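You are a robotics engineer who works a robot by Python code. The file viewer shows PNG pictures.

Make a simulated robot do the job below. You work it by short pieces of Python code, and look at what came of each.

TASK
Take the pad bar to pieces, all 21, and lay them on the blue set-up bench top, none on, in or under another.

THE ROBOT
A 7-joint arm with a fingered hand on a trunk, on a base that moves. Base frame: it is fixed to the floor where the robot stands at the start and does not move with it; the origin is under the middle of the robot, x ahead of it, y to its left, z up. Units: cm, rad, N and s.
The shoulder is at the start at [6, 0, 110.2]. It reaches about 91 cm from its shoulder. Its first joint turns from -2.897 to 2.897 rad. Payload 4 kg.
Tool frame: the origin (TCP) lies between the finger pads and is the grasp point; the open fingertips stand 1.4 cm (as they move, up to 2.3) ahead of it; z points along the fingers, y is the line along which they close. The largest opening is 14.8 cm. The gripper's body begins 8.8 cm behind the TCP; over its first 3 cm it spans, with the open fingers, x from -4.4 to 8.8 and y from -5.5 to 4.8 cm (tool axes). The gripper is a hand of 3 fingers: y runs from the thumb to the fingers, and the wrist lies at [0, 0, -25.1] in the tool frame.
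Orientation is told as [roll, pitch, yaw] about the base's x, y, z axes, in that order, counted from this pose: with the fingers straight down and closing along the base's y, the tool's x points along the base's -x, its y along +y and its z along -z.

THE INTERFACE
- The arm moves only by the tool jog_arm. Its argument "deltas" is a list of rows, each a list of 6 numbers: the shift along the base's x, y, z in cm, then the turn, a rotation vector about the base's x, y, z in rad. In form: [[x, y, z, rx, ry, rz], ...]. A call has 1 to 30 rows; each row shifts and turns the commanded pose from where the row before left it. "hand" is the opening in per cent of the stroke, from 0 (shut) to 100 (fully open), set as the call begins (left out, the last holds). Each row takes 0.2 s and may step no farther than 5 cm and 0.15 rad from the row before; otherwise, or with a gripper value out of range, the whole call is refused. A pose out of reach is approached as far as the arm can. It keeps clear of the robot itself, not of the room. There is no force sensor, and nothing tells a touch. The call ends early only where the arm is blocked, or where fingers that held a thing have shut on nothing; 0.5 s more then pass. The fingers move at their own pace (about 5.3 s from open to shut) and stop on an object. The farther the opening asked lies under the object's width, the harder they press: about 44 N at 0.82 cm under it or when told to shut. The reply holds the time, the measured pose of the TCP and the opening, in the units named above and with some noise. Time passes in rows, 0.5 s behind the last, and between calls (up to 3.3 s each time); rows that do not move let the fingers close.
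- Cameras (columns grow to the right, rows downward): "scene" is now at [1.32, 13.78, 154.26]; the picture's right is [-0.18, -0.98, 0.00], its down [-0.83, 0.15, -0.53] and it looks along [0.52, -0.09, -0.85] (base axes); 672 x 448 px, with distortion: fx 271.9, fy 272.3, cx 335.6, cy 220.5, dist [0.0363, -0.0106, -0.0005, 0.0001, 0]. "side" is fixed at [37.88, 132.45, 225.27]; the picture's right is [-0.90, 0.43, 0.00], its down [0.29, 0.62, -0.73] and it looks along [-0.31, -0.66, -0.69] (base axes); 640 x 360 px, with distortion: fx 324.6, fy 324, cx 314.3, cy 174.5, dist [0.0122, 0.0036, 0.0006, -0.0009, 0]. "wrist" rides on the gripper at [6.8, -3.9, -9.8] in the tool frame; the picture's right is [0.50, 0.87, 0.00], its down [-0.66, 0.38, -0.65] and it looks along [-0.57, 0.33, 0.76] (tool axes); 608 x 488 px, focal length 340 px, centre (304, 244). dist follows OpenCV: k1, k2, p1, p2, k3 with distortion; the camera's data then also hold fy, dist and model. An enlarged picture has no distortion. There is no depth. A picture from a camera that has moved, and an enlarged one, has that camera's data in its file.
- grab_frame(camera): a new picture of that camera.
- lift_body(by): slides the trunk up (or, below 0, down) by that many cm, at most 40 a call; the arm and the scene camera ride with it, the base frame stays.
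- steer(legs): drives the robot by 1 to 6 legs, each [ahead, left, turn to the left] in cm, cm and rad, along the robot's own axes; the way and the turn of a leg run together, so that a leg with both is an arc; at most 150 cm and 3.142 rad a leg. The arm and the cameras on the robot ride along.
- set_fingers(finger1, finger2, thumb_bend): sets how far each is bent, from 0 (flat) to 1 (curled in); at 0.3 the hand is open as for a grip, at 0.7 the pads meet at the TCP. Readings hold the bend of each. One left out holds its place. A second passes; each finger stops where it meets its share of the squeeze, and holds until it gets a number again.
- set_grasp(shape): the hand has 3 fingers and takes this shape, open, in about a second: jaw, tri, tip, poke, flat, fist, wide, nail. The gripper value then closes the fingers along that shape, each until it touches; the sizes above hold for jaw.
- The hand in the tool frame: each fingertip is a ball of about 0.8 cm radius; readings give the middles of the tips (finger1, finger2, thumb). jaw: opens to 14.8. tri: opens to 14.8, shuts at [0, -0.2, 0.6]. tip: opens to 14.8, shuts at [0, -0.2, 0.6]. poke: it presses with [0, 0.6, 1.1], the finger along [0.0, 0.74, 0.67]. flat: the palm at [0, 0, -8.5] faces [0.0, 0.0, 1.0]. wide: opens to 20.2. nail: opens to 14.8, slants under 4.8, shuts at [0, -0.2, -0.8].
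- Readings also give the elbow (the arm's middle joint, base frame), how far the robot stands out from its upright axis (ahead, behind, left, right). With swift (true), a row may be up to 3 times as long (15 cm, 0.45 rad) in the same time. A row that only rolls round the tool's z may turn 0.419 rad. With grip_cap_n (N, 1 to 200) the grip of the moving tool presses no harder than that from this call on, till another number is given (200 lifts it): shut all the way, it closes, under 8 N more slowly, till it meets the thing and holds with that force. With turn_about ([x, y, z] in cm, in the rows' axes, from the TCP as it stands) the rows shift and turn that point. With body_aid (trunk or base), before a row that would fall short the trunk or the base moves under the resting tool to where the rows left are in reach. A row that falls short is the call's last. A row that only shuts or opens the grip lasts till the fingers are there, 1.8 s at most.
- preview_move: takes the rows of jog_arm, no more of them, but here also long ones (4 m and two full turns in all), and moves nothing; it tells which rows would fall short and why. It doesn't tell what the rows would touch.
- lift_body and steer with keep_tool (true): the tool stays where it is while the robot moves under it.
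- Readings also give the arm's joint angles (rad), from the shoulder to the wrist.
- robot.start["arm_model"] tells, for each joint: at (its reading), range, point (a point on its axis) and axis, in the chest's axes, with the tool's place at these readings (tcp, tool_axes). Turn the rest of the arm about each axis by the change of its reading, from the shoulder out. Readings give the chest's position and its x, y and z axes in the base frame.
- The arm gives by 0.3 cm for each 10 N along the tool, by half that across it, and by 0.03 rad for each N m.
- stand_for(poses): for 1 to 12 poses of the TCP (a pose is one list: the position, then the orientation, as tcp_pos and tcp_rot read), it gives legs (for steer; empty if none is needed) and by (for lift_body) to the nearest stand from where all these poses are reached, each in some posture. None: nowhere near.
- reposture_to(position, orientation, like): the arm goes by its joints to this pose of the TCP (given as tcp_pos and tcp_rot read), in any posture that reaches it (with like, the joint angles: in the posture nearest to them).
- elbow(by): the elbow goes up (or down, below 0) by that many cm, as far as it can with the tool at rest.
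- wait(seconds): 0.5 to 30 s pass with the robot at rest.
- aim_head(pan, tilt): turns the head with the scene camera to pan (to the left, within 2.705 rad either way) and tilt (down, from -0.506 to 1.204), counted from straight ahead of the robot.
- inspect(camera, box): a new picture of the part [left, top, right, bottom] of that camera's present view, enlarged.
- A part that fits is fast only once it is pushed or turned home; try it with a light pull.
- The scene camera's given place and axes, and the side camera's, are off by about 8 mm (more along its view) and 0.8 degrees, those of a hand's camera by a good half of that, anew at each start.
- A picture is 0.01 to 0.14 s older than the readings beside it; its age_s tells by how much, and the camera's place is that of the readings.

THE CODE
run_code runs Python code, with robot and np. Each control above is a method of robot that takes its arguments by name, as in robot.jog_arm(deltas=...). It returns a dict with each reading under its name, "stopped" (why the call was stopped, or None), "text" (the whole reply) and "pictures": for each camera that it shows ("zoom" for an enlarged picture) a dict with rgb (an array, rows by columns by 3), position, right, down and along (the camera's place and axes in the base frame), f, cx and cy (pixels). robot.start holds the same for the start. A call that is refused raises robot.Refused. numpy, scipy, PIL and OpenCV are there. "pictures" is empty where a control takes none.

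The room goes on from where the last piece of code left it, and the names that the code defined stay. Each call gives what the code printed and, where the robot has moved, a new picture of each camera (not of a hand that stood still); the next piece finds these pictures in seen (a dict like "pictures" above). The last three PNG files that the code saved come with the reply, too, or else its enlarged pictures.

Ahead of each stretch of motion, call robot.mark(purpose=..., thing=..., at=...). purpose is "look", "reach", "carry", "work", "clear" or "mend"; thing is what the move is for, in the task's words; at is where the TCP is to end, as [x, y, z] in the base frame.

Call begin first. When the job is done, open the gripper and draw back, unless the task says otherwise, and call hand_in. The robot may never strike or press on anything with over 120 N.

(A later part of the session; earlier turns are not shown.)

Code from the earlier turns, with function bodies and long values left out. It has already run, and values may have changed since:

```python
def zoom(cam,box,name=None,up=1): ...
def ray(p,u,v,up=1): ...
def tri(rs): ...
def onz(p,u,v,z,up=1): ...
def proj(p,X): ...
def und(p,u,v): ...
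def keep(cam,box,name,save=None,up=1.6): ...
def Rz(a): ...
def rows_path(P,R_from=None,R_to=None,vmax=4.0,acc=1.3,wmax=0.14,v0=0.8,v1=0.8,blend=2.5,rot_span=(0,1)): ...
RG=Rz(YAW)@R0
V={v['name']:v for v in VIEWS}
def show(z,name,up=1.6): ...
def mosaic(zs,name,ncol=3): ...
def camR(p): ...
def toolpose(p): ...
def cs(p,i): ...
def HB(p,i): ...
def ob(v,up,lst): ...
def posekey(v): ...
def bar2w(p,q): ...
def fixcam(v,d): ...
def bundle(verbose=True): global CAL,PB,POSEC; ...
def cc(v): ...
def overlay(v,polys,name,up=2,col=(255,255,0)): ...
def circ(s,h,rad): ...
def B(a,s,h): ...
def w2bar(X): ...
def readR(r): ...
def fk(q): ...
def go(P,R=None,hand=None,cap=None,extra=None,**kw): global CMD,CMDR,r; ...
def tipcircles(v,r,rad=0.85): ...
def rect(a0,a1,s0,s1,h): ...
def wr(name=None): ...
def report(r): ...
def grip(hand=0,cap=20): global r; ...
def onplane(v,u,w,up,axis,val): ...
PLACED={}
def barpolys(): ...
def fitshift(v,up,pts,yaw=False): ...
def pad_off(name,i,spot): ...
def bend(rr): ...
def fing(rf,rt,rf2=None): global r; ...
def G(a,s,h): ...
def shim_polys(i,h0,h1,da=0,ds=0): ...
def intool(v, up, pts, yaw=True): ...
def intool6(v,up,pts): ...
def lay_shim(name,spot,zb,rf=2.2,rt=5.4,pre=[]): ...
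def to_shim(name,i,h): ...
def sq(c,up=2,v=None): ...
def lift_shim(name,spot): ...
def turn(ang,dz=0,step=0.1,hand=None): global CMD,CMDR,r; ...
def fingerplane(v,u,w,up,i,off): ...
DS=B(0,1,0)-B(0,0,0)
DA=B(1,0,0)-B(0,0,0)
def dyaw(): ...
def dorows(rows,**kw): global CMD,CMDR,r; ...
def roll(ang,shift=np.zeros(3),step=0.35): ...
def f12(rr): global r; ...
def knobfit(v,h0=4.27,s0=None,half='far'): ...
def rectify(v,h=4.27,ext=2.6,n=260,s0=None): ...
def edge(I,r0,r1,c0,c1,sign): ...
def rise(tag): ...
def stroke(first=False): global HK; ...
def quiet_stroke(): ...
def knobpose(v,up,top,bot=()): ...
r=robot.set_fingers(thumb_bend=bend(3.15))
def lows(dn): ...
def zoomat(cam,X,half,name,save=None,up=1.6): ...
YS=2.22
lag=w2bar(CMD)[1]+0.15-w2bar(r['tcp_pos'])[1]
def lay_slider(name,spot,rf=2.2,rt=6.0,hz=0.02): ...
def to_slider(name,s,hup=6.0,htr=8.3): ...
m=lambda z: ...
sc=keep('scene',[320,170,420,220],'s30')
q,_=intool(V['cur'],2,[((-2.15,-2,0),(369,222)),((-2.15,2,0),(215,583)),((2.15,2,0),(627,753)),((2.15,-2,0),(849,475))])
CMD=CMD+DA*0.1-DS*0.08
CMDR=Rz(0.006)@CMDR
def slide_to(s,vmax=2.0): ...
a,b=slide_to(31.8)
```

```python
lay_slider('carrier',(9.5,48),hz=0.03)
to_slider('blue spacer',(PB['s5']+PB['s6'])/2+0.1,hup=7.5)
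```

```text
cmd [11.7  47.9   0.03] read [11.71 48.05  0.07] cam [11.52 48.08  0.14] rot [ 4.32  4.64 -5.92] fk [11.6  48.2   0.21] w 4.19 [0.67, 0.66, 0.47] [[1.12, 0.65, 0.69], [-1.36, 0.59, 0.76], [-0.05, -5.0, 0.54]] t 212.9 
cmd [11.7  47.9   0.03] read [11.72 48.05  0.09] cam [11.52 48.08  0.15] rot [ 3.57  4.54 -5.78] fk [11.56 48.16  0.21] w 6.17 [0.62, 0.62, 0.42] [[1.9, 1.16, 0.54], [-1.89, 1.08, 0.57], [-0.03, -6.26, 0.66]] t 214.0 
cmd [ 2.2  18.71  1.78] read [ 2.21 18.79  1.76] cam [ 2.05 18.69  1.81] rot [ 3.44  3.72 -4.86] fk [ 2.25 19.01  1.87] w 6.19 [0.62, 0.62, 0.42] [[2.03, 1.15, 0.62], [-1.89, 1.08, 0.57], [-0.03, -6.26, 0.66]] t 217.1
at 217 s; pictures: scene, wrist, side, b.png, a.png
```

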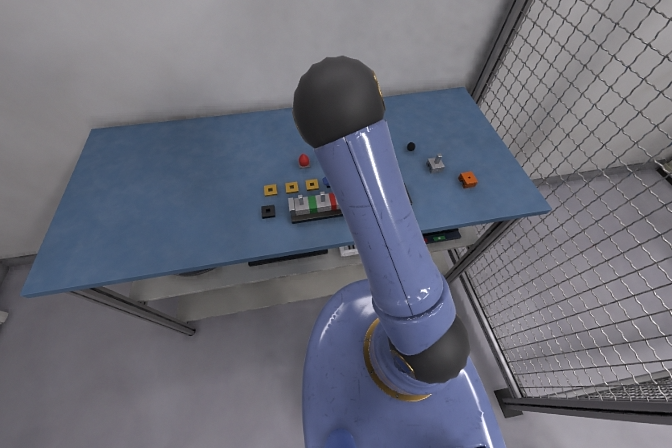

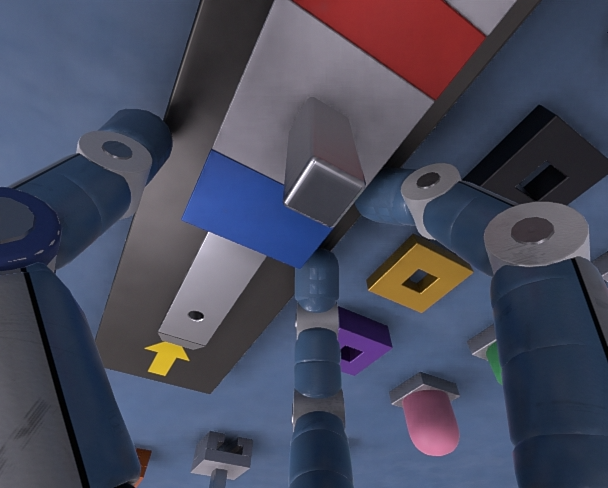

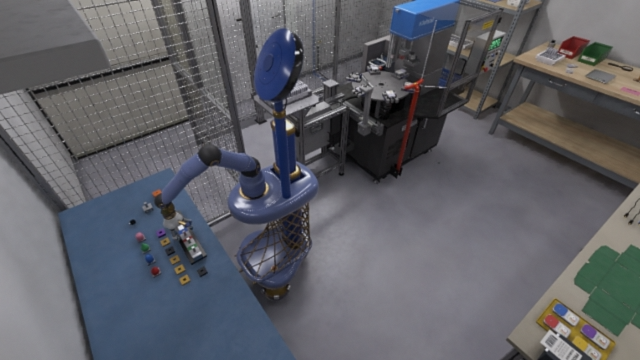

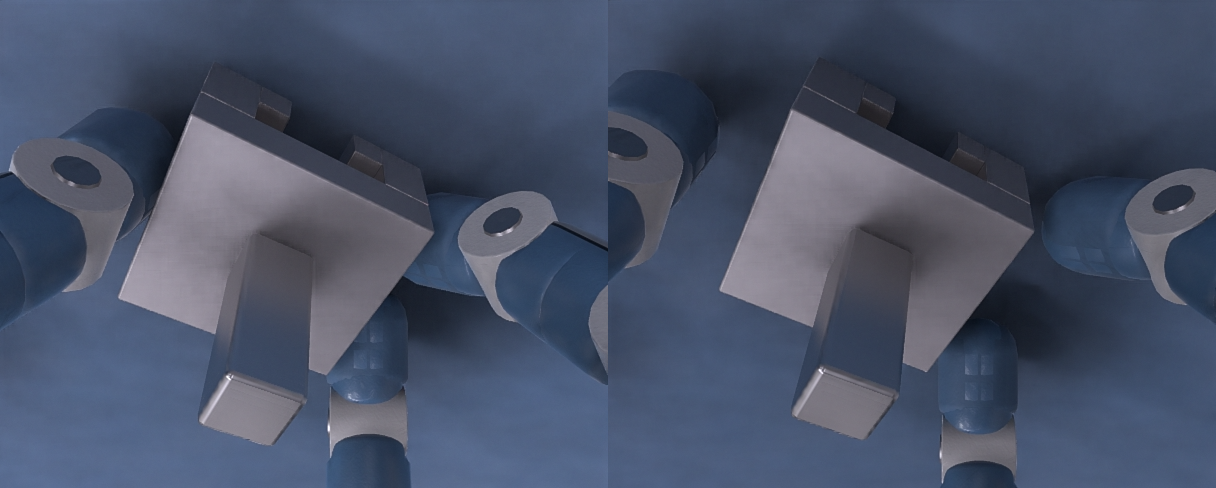

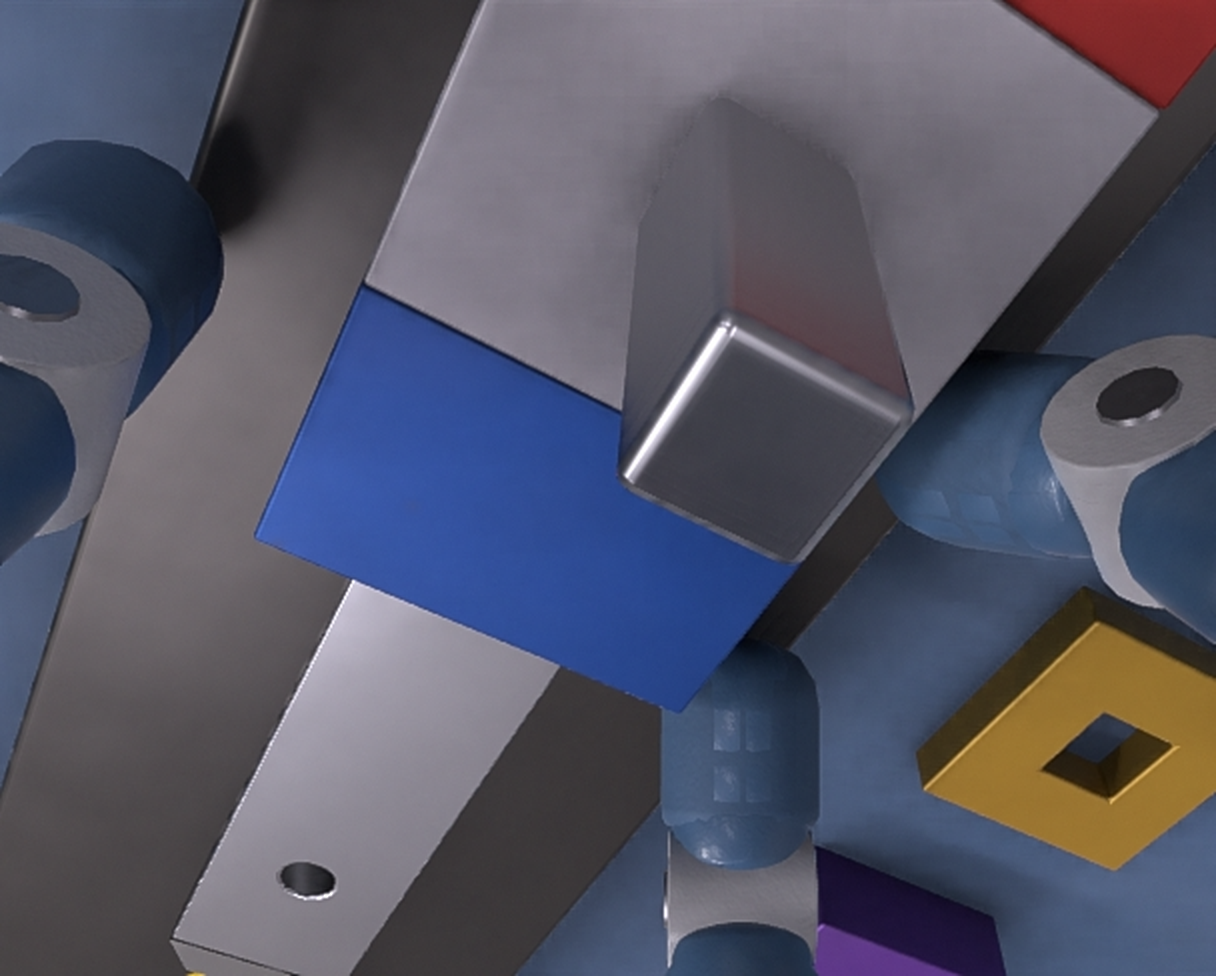

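```python
q,_=intool(V['cur'],2,[((-2.15,-1.41,0),(363,286)),((-2.15,1.41,0),(255,538)),((2.15,1.41,0),(680,714)),((2.15,-5.43,0),(1160,113))]); print(q,_)
assert abs(q[0])<0.3
CMDR=Rz(-0.003)@CMDR
fing(1.0,4.85)
robot.mark(purpose='work',thing='blue spacer',at=G(YS,31.2,1.8).tolist())
a,b=slide_to(31.2)
def held(a,b,box=(250,280,200,240)):
    f=lambda z:z['rgb'][box[0]:box[1],box[2]:box[3]].astype(float).mean((0,1)); x,y=f(a),f(b); print(x,y); return np.abs(x/x.sum()-y/y.sum()).max()<0.06 and 0.6<y.sum()/x.sum()<1.6
assert held(a,b)
lay_slider('blue spacer',(1.5,49.3),hz=0.0)
to_slider('carrier',PB['c2']+0.1,hup=5.5)
```

```text
[-0.06, -2.153, -0.454, -0.0] 3.4
cmd [ 2.2  18.71  1.78] read [ 2.22 18.8   1.77] cam [ 2.05 18.71  1.82] rot [ 4.13  2.62 -1.68] fk [ 2.2  19.02  1.84] w 4.17 [0.69, 0.68, 0.47] [[0.71, 0.57, 0.65], [-0.86, 0.56, 0.63], [-0.06, -4.98, 0.56]] t 218.4 
cmd [ 2.2 31.1  1.8] read [ 2.28 31.3   1.93] cam [ 2.09 31.27  1.85] rot [ 5.75  2.11 -4.89] fk [ 2.17 31.36  1.95] w 4.13 [0.7, 0.69, 0.47] [[0.74, 0.68, 0.49], [-0.89, 0.58, 0.47], [-0.06, -4.98, 0.56]] t 220.8 
lag -0.08260950995333971
[ 54.26  84.08 161.9 ] [ 51.06  79.69 153.41]
cmd [ 3.7 49.2  0. ] read [ 3.74 49.39  0.04] cam [ 3.62 49.45  0.05] rot [ 3.91  1.9  -4.92] fk [ 3.71 49.55  0.2 ] w 4.13 [0.7, 0.69, 0.47] [[0.74, 0.68, 0.49], [-0.89, 0.58, 0.47], [-0.06, -4.98, 0.56]] t 223.2 
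cmd [ 3.7 49.2  0. ] read [ 3.75 49.37  0.04] cam [ 3.62 49.44  0.04] rot [ 3.58  1.06 -4.99] fk [ 3.7  49.58  0.25] w 6.09 [0.62, 0.63, 0.42] [[1.92, 1.11, 0.64], [-1.89, 1.08, 0.63], [-0.04, -6.21, 0.57]] t 224.3 
cmd [ 2.2  15.29  1.78] read [ 2.18 15.34  1.94] cam [ 1.97 15.37  2.04] rot [ 3.29  4.36 -6.71] fk [ 2.15 15.61  2.01] w 6.13 [0.62, 0.62, 0.43] [[2.05, 1.12, 0.62], [-1.89, 1.08, 0.63], [-0.04, -6.21, 0.57]] t 227.5
at 227 s; pictures: scene, wrist, side, c.png, b.png, a.png
```

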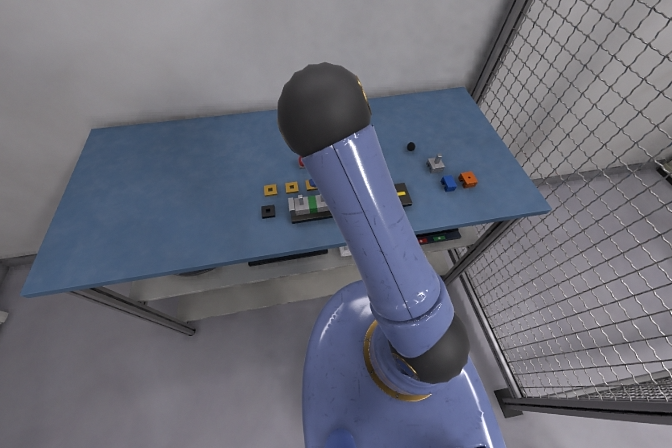

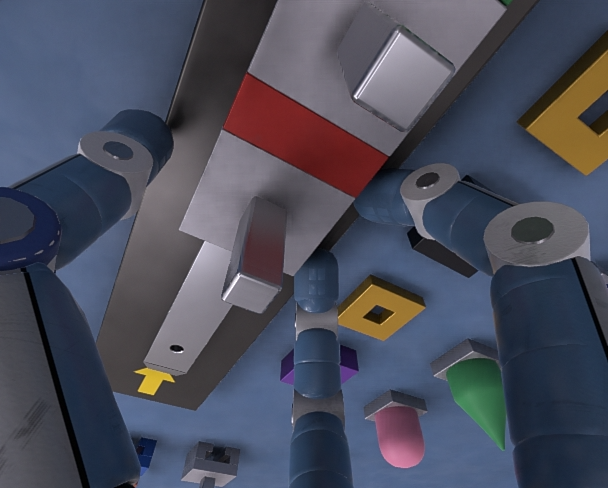

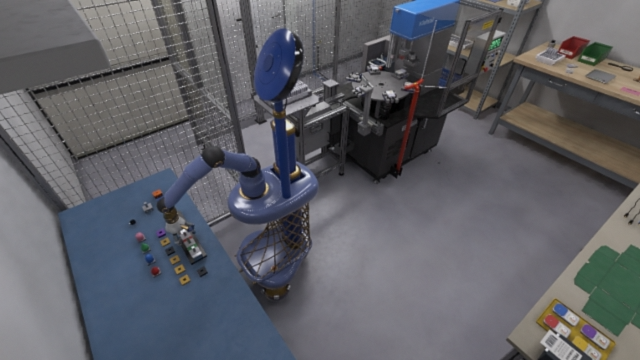

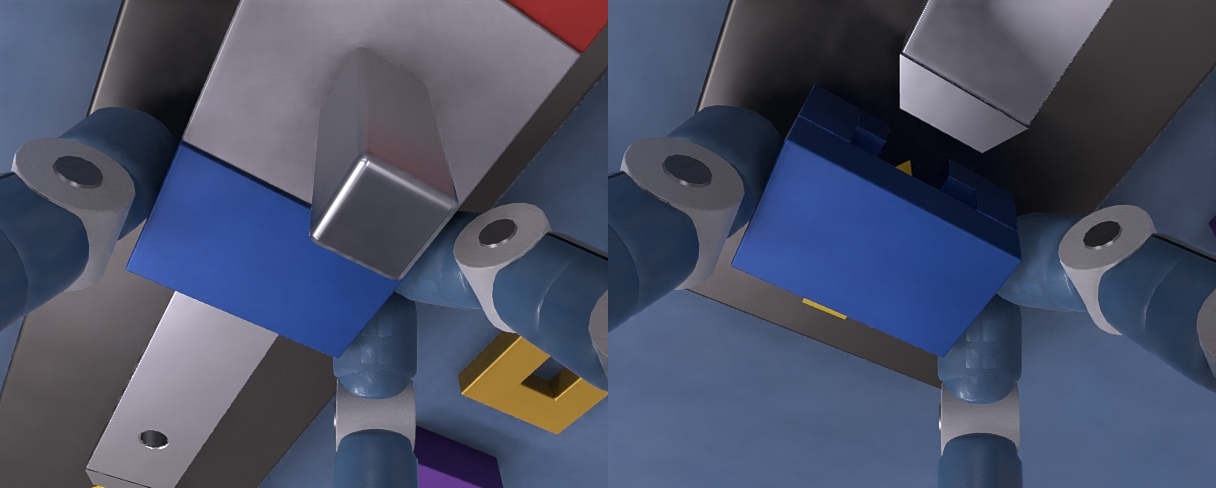

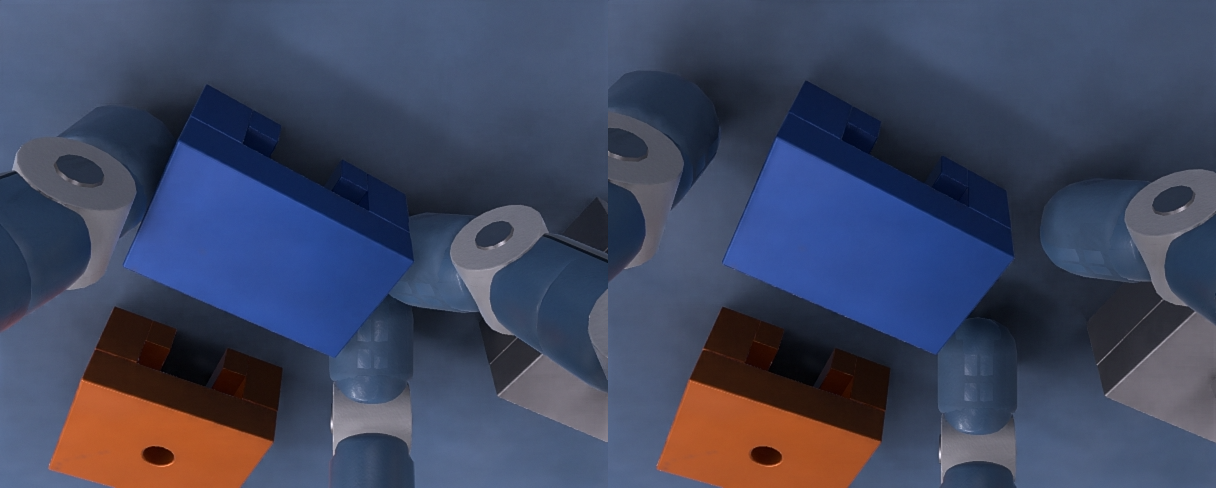

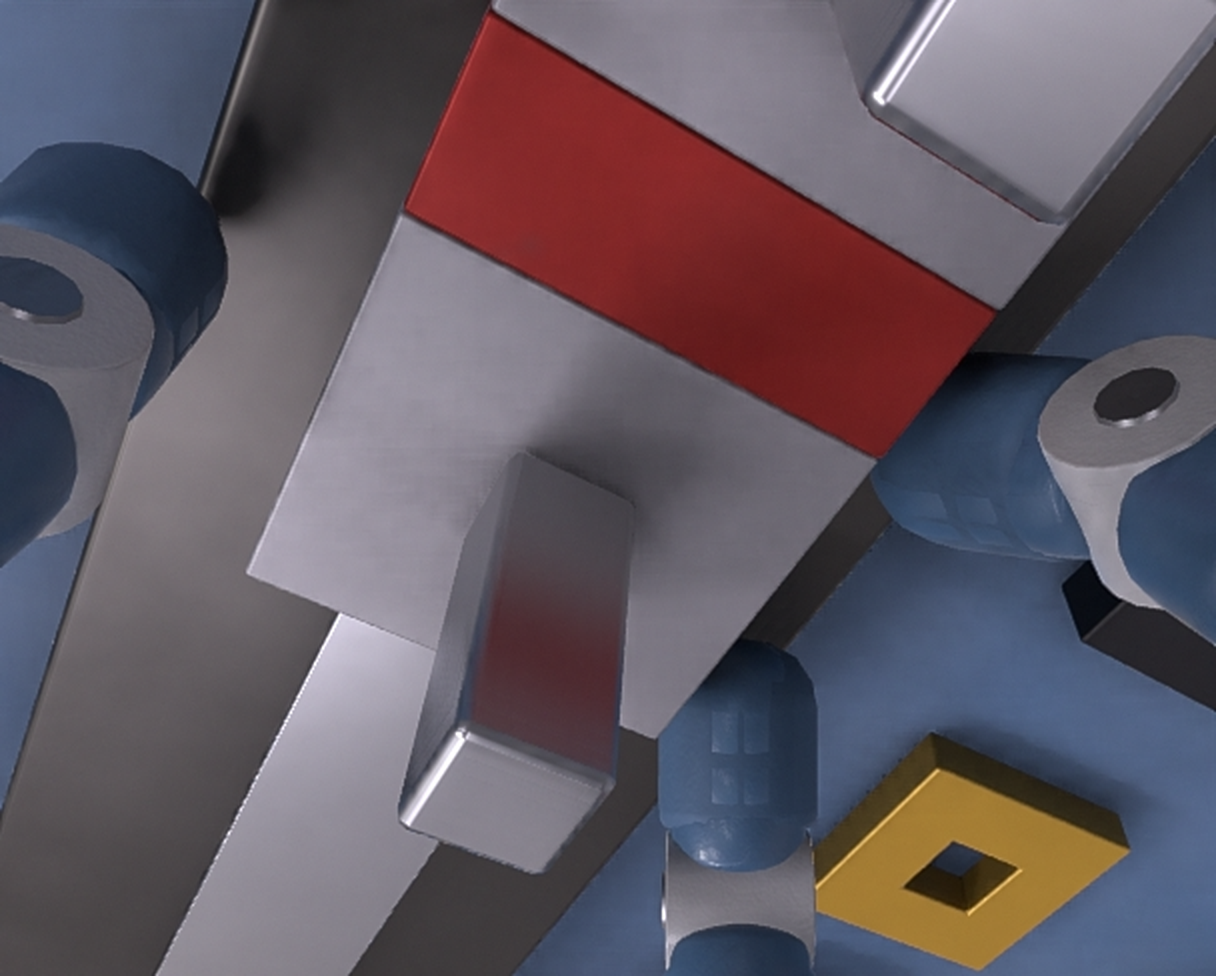

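```python
q,_=intool(V['cur'],2,[((-2.15,-2,0),(403,211)),((-2.15,2,0),(246,573)),((2.15,2,0),(655,740)),((2.15,-2,0),(879,460))]); print(q,_)
fing(1.0,4.85)
CMD=CMD-DA*0.1+[0,0,0.12]; CMDR=Rz(-0.003)@CMDR
robot.mark(purpose='work',thing='carrier',at=G(YS,31.8,1.9).tolist())
a,b=slide_to(31.8)
assert held(a,b)
lay_slider('carrier',(9.5,41),hz=0.12,rf=2.0)
to_slider('red spacer',(PB['s3']+PB['s4'])/2+0.16,hup=7.5)
```

```text
[0.021, -2.117, -0.373, -0.002] 1.7
cmd [ 2.2  15.29  1.78] read [ 2.21 15.34  1.97] cam [ 2.01 15.37  2.06] rot [ 3.99  3.23 -6.15] fk [ 2.17 15.6   2.05] w 4.19 [0.68, 0.68, 0.48] [[0.97, 0.67, 0.74], [-0.89, 0.58, 0.67], [-0.04, -5.07, 0.57]] t 228.7 
cmd [ 2.2  31.7   1.92] read [ 2.23 31.82  1.92] cam [ 2.2  31.85  1.9 ] rot [ 5.21  4.09 -6.38] fk [ 2.26 32.01  2.1 ] w 4.14 [0.69, 0.69, 0.47] [[0.81, 0.48, 0.58], [-0.96, 0.51, 0.49], [-0.04, -5.07, 0.57]] t 231.4 
lag -0.0018059608011498085
[122.2  117.31 128.31] [128.93 123.97 135.62]
cmd [11.7  40.9   0.12] read [11.85 41.01  0.29] cam [11.81 40.97  0.23] rot [2.53 2.61 2.74] fk [11.87 41.24  0.34] w 4.15 [0.69, 0.69, 0.47] [[0.76, 0.47, 0.62], [-0.96, 0.51, 0.49], [-0.04, -5.07, 0.57]] t 233.5 
cmd [11.7  40.9   0.12] read [11.93 41.07  0.13] cam [11.76 40.85 -0.03] rot [2.24 2.58 4.25] fk [11.87 41.19  0.18] w 5.87 [0.64, 0.64, 0.43] [[1.7, 1.05, 0.53], [-1.72, 1.06, 0.49], [0.05, -6.25, 0.66]] t 234.4 
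cmd [ 2.2  12.54  1.78] read [ 2.31 12.63  1.85] cam [ 2.16 12.51  1.73] rot [2.82 3.75 4.79] fk [ 2.31 12.77  1.83] w 5.89 [0.64, 0.63, 0.43] [[1.8, 1.02, 0.49], [-1.83, 1.09, 0.64], [0.05, -6.25, 0.66]] t 237.4
at 237 s; pictures: scene, wrist, side, c.png, b.png, a.png
```

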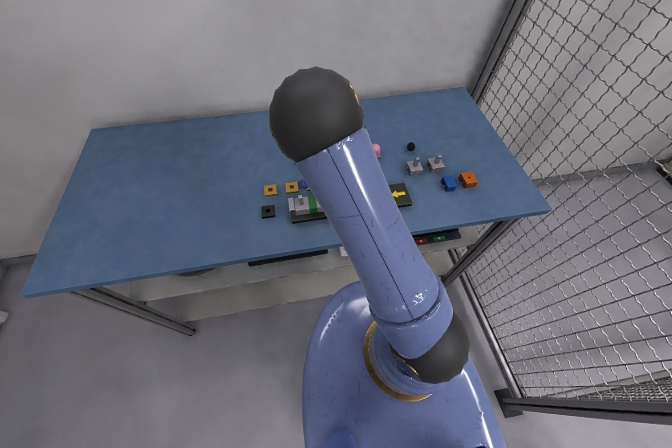

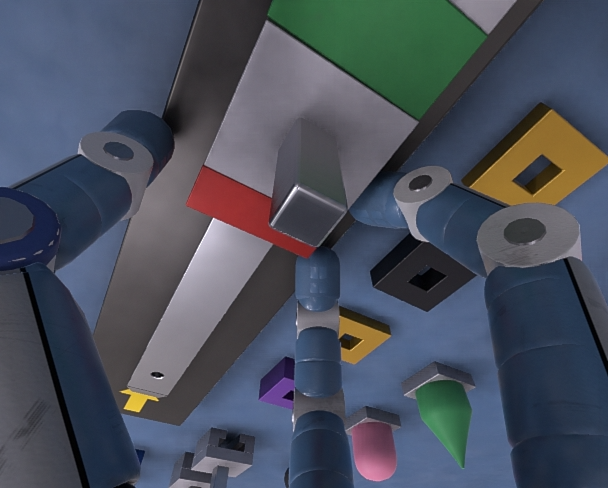

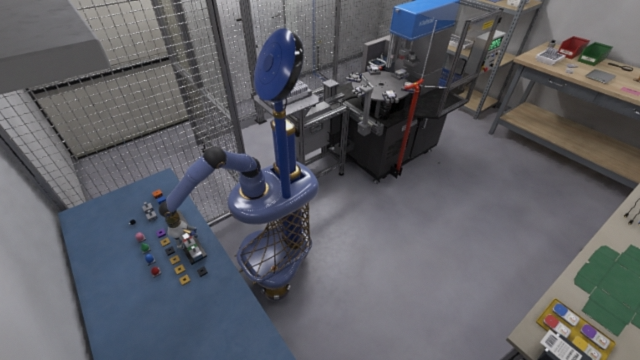

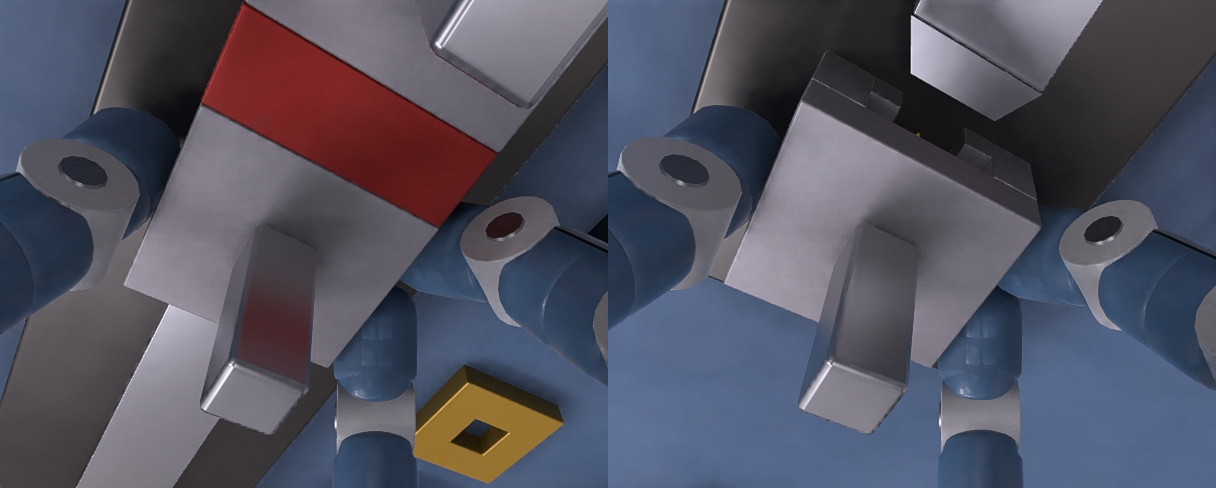

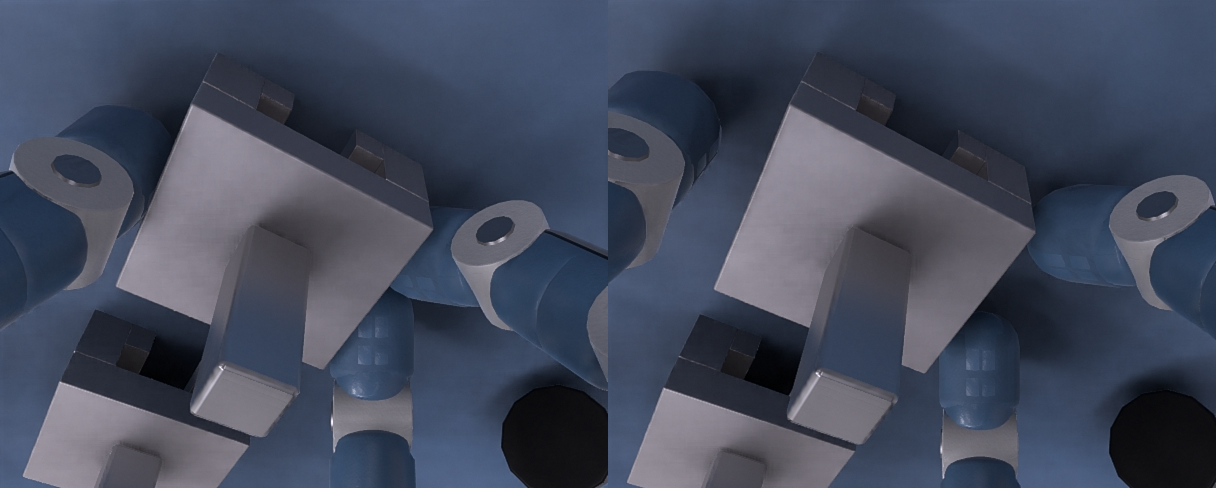

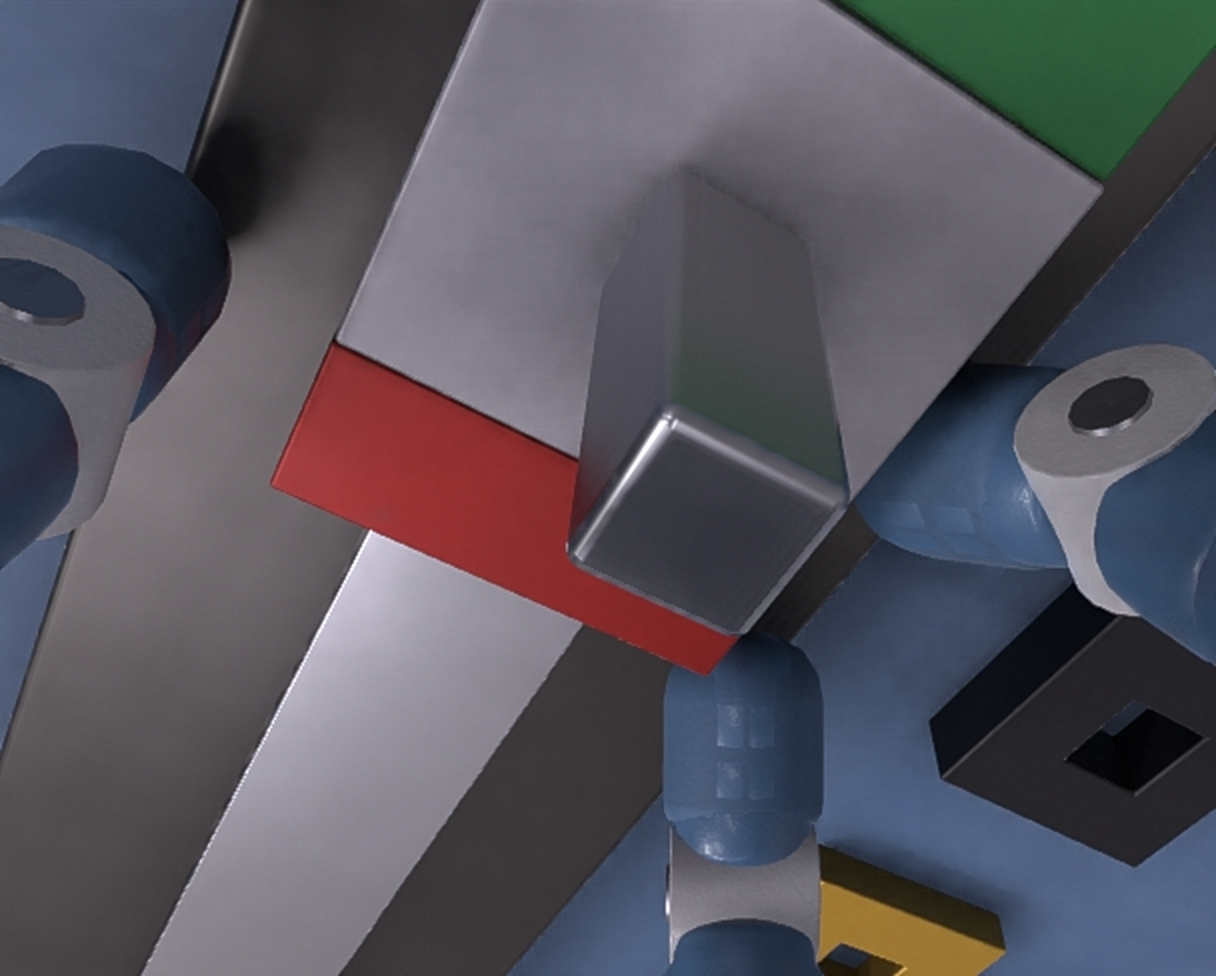

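```python
q,_=intool(V['cur'],2,[((-2.15,-.8,0),(334,343)),((-2.15,.8,0),(270,485)),((2.15,.8,0),(707,676)),((2.15,-4.82,0),(1105,188))]); print(q,_)
assert abs(q[0])<0.2
fing(0.85,4.9)
CMDR=Rz(0.004)@CMDR
a=keep('wrist',[110,70,450,342],'tmp')
robot.mark(purpose='work',thing='red spacer',at=G(YS,30.8,1.8).tolist())
go([CMD+2.0*DS],R=RG,vmax=0.8,v0=0.3,v1=1.5,acc=0.3)
b=keep('wrist',[110,70,450,342],'tmp'); mosaic([a,b],'a.png',2)
zoomat('side',CMD,18,'tmp','b.png',1.6)
```

```text
[-0.001, -2.201, -0.528, 0.011] 3.1
cmd [ 2.2  12.54  1.78] read [ 2.33 12.58  1.83] cam [ 2.35 12.51  1.8 ] rot [3.58 1.37 3.4 ] fk [ 2.34 12.75  1.91] w 4.24 [0.68, 0.68, 0.47] [[0.87, 0.54, 0.73], [-0.92, 0.6, 0.68], [-0.01, -5.14, 0.62]] t 238.7 
cmd [ 2.2  14.54  1.78] read [ 2.31 14.66  1.7 ] cam [ 2.22 14.59  1.65] rot [ 4.8   6.06 -5.22] fk [ 2.36 14.89  1.84] w 4.14 [0.69, 0.7, 0.47] [[0.9, 0.39, 0.59], [-0.71, 0.53, 0.61], [-0.06, -5.23, 0.66]] t 239.9
at 240 s; pictures: scene, wrist, side, a.png, b.png
```

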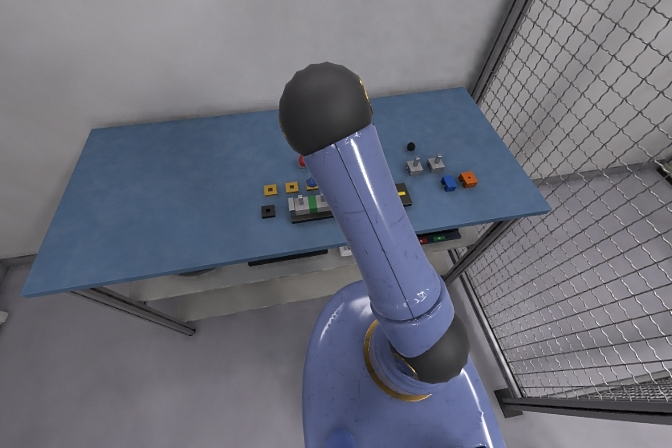

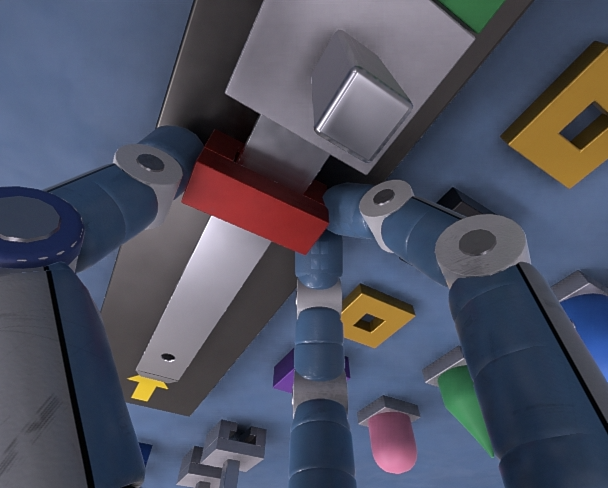

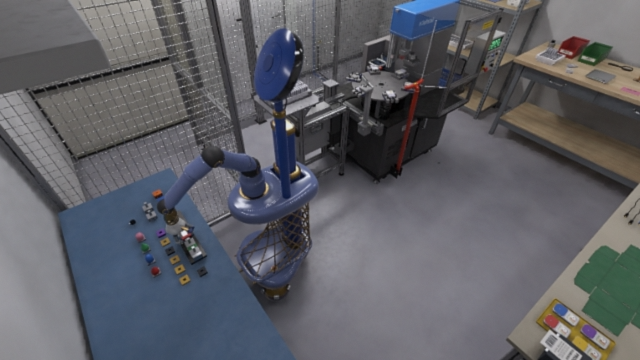

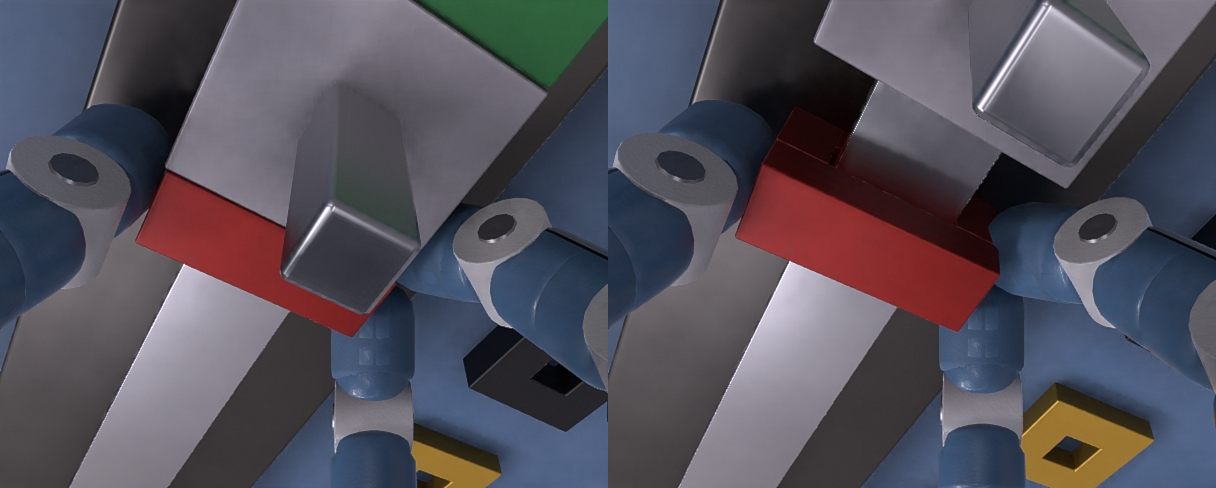

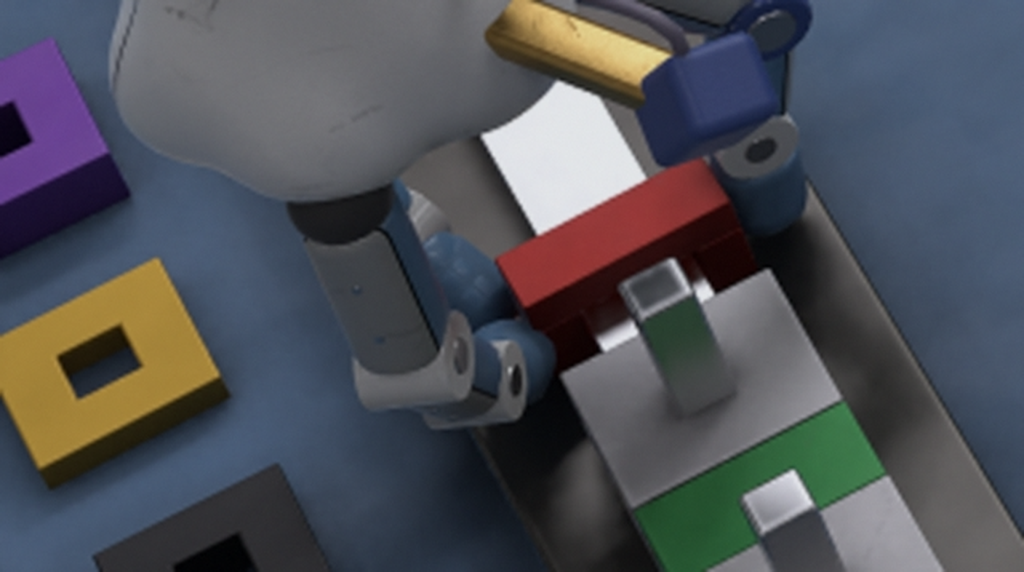

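```python
a,b=slide_to(30.8)
assert held(a,b,(235,255,200,240))
lay_slider('red spacer',(-6.3,49.3),hz=0.02)
to_slider('carrier',PB['c1']+0.1,hup=6)
```

```text
cmd [ 2.2 30.7  1.8] read [ 2.38 30.87  1.73] cam [ 2.2 30.8  1.7] rot [ 4.78  5.96 -4.57] fk [ 2.32 30.99  1.81] w 4.14 [0.69, 0.7, 0.47] [[0.9, 0.39, 0.59], [-0.71, 0.53, 0.61], [0.05, -5.05, 0.67]] t 242.7 
lag -0.054021185478408285
[169.22  57.84  59.04] [149.18  49.75  50.69]
cmd [-4.1  49.2   0.02] read [-4.1  49.51  0.08] cam [-4.17 49.44 -0.03] rot [ 4.36  4.26 -3.91] fk [-4.16 49.53  0.15] w 4.14 [0.69, 0.7, 0.47] [[0.9, 0.39, 0.59], [-0.71, 0.53, 0.61], [0.03, -5.13, 0.59]] t 245.2 
cmd [-4.1  49.2   0.02] read [-4.09 49.5   0.06] cam [-4.15 49.43 -0.04] rot [ 4.21  3.6  -3.89] fk [-4.11 49.54  0.15] w 6.0 [0.63, 0.63, 0.42] [[1.86, 1.1, 0.58], [-1.92, 1.1, 0.51], [0.05, -6.3, 0.58]] t 246.5 
cmd [2.2  9.67 1.78] read [2.29 9.84 1.76] cam [2.25 9.79 1.88] rot [ 3.47  3.34 -4.99] fk [ 2.29 10.05  1.85] w 6.08 [0.62, 0.62, 0.42] [[1.86, 1.1, 0.58], [-1.92, 1.1, 0.51], [0.05, -6.3, 0.58]] t 250.1
at 250 s; pictures: scene, wrist, side, c.png, b.png, a.png
```

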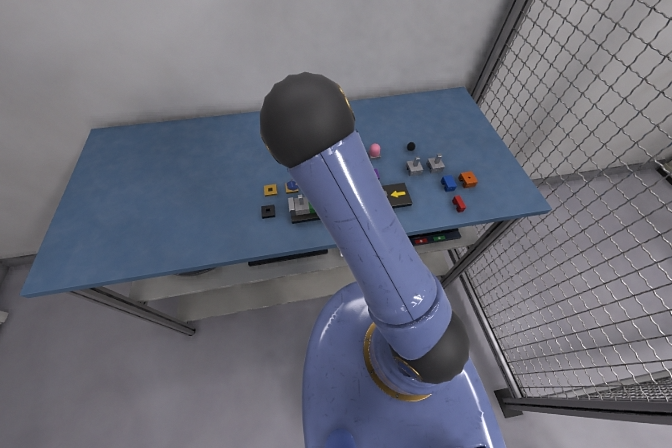

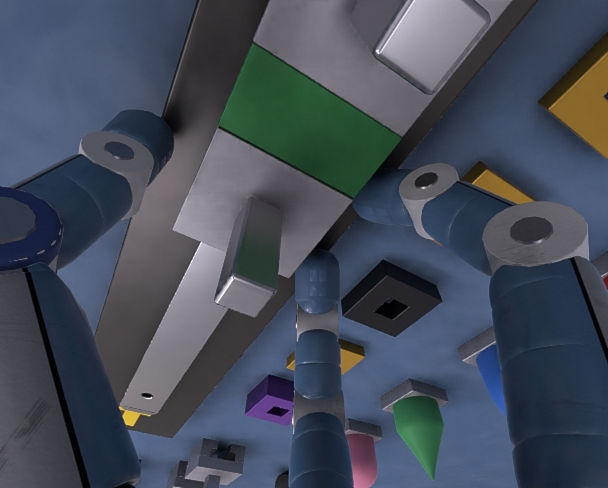

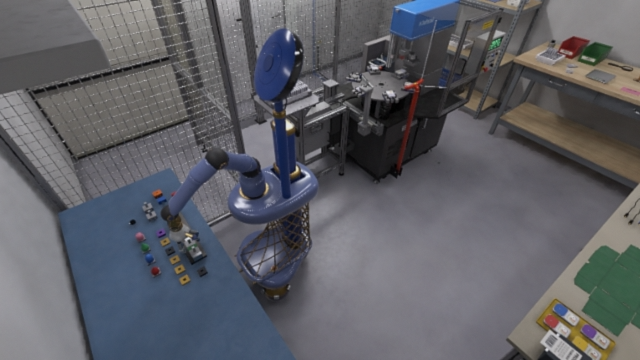

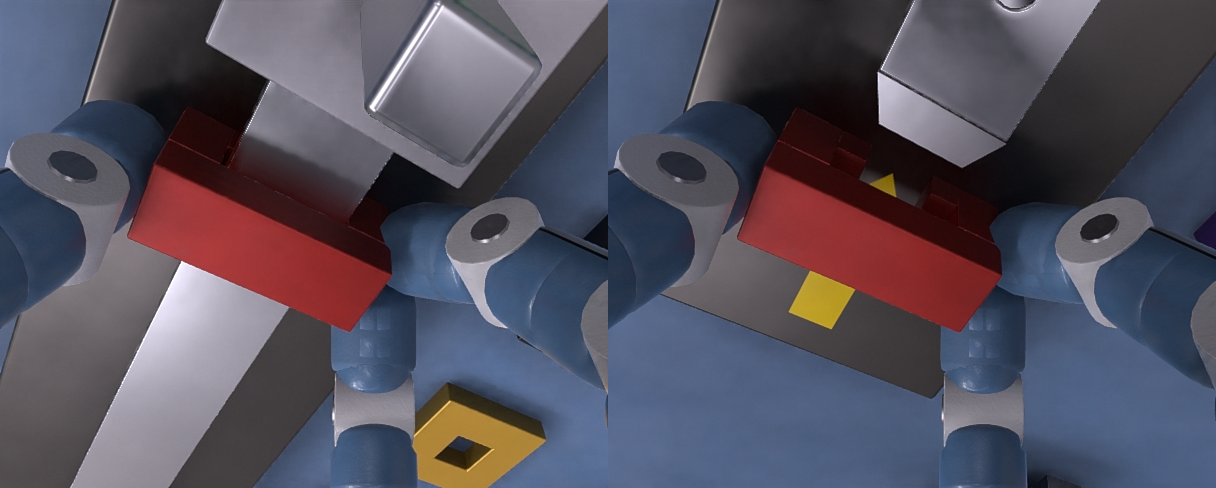

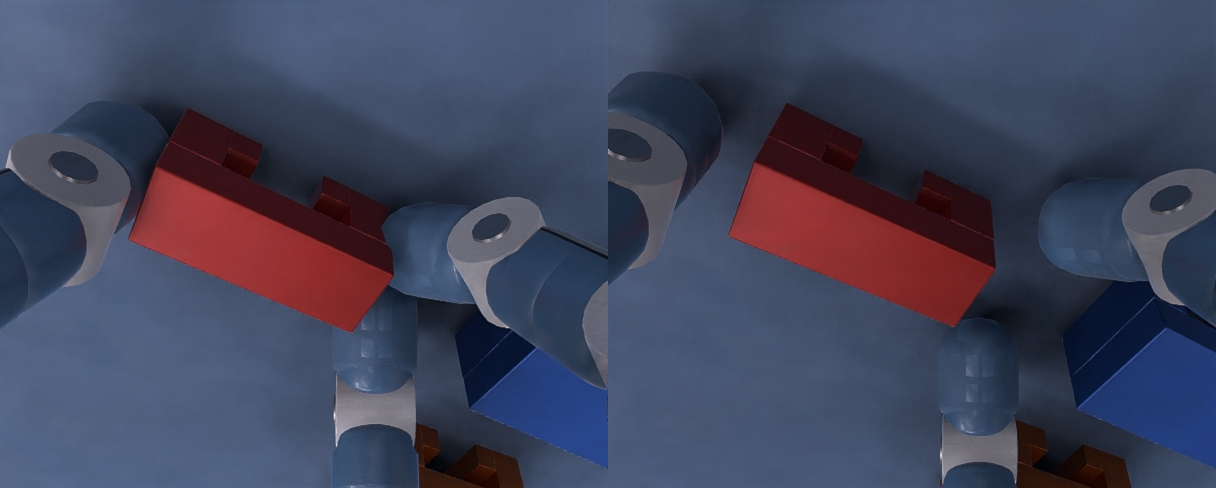

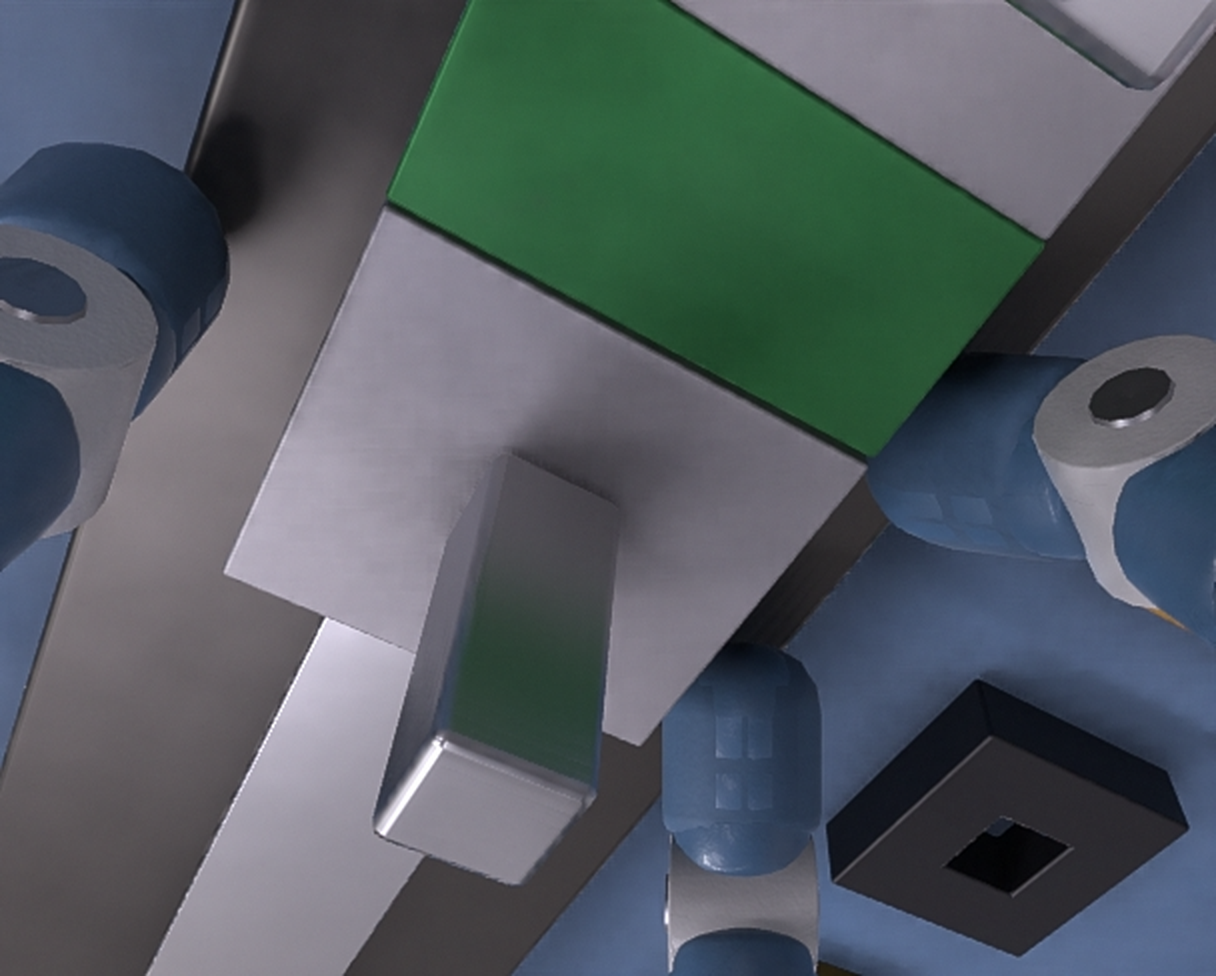

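```python
q,_=intool(V['cur'],2,[((-2.15,-2,0),(386,206)),((-2.15,2,0),(224,573)),((2.15,2,0),(639,748)),((2.15,-2,0),(868,466))]); print(q,_)
fing(1.0,4.85)
CMD=CMD+DA*0.06; CMDR=Rz(-0.002)@CMDR
robot.mark(purpose='work',thing='carrier',at=G(YS,31.8,1.8).tolist())
a,b=slide_to(31.8,vmax=2.4)
assert held(a,b)
lay_slider('carrier',(9.6,34),hz=0.03,rf=2.0)
to_slider('green spacer',(PB['s1']+PB['s2'])/2+0.1,hup=8)
```

```text
[0.037, -2.264, -0.54, 0.012] 1.9
cmd [2.2  9.67 1.78] read [2.25 9.85 1.77] cam [2.22 9.81 1.88] rot [ 3.43  3.05 -4.97] fk [ 2.25 10.07  1.83] w 4.12 [0.69, 0.68, 0.48] [[0.96, 0.65, 0.55], [-0.89, 0.7, 0.6], [0.03, -4.86, 0.69]] t 251.3 
cmd [ 2.2 31.7  1.8] read [ 2.18 31.88  1.63] cam [ 2.21 31.84  1.71] rot [ 3.61  2.02 -4.94] fk [ 2.13 31.99  1.76] w 4.28 [0.68, 0.68, 0.47] [[0.95, 0.71, 0.52], [-0.89, 0.7, 0.6], [-0.04, -5.1, 0.63]] t 254.6 
lag -0.06416189322296617
[123.09 118.14 129.5 ] [125.25 120.38 131.59]
cmd [11.8  33.9   0.03] read [11.68 34.14  0.1 ] cam [11.75 34.12  0.08] rot [ 3.92  1.22 -5.21] fk [11.77 34.29  0.11] w 4.22 [0.66, 0.66, 0.48] [[1.28, 0.72, 0.58], [-1.28, 0.66, 0.58], [0.02, -4.98, 0.63]] t 256.8 
cmd [11.8  33.9   0.03] read [11.81 34.18 -0.08] cam [11.77 34.09  0.  ] rot [ 3.63  3.31 -4.94] fk [11.81 34.32  0.11] w 5.98 [0.63, 0.63, 0.42] [[1.79, 0.95, 0.6], [-1.85, 1.05, 0.6], [0.0, -6.32, 0.63]] t 257.8 
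cmd [2.2  6.56 1.78] read [2.08 6.69 1.71] cam [2.03 6.6  1.68] rot [ 1.89  4.29 -7.1 ] fk [2.13 6.78 1.86] w 5.96 [0.63, 0.63, 0.42] [[1.79, 0.95, 0.6], [-1.85, 1.05, 0.6], [0.05, -6.16, 0.62]] t 260.7
at 261 s; pictures: scene, wrist, side, c.png, b.png, a.png
```

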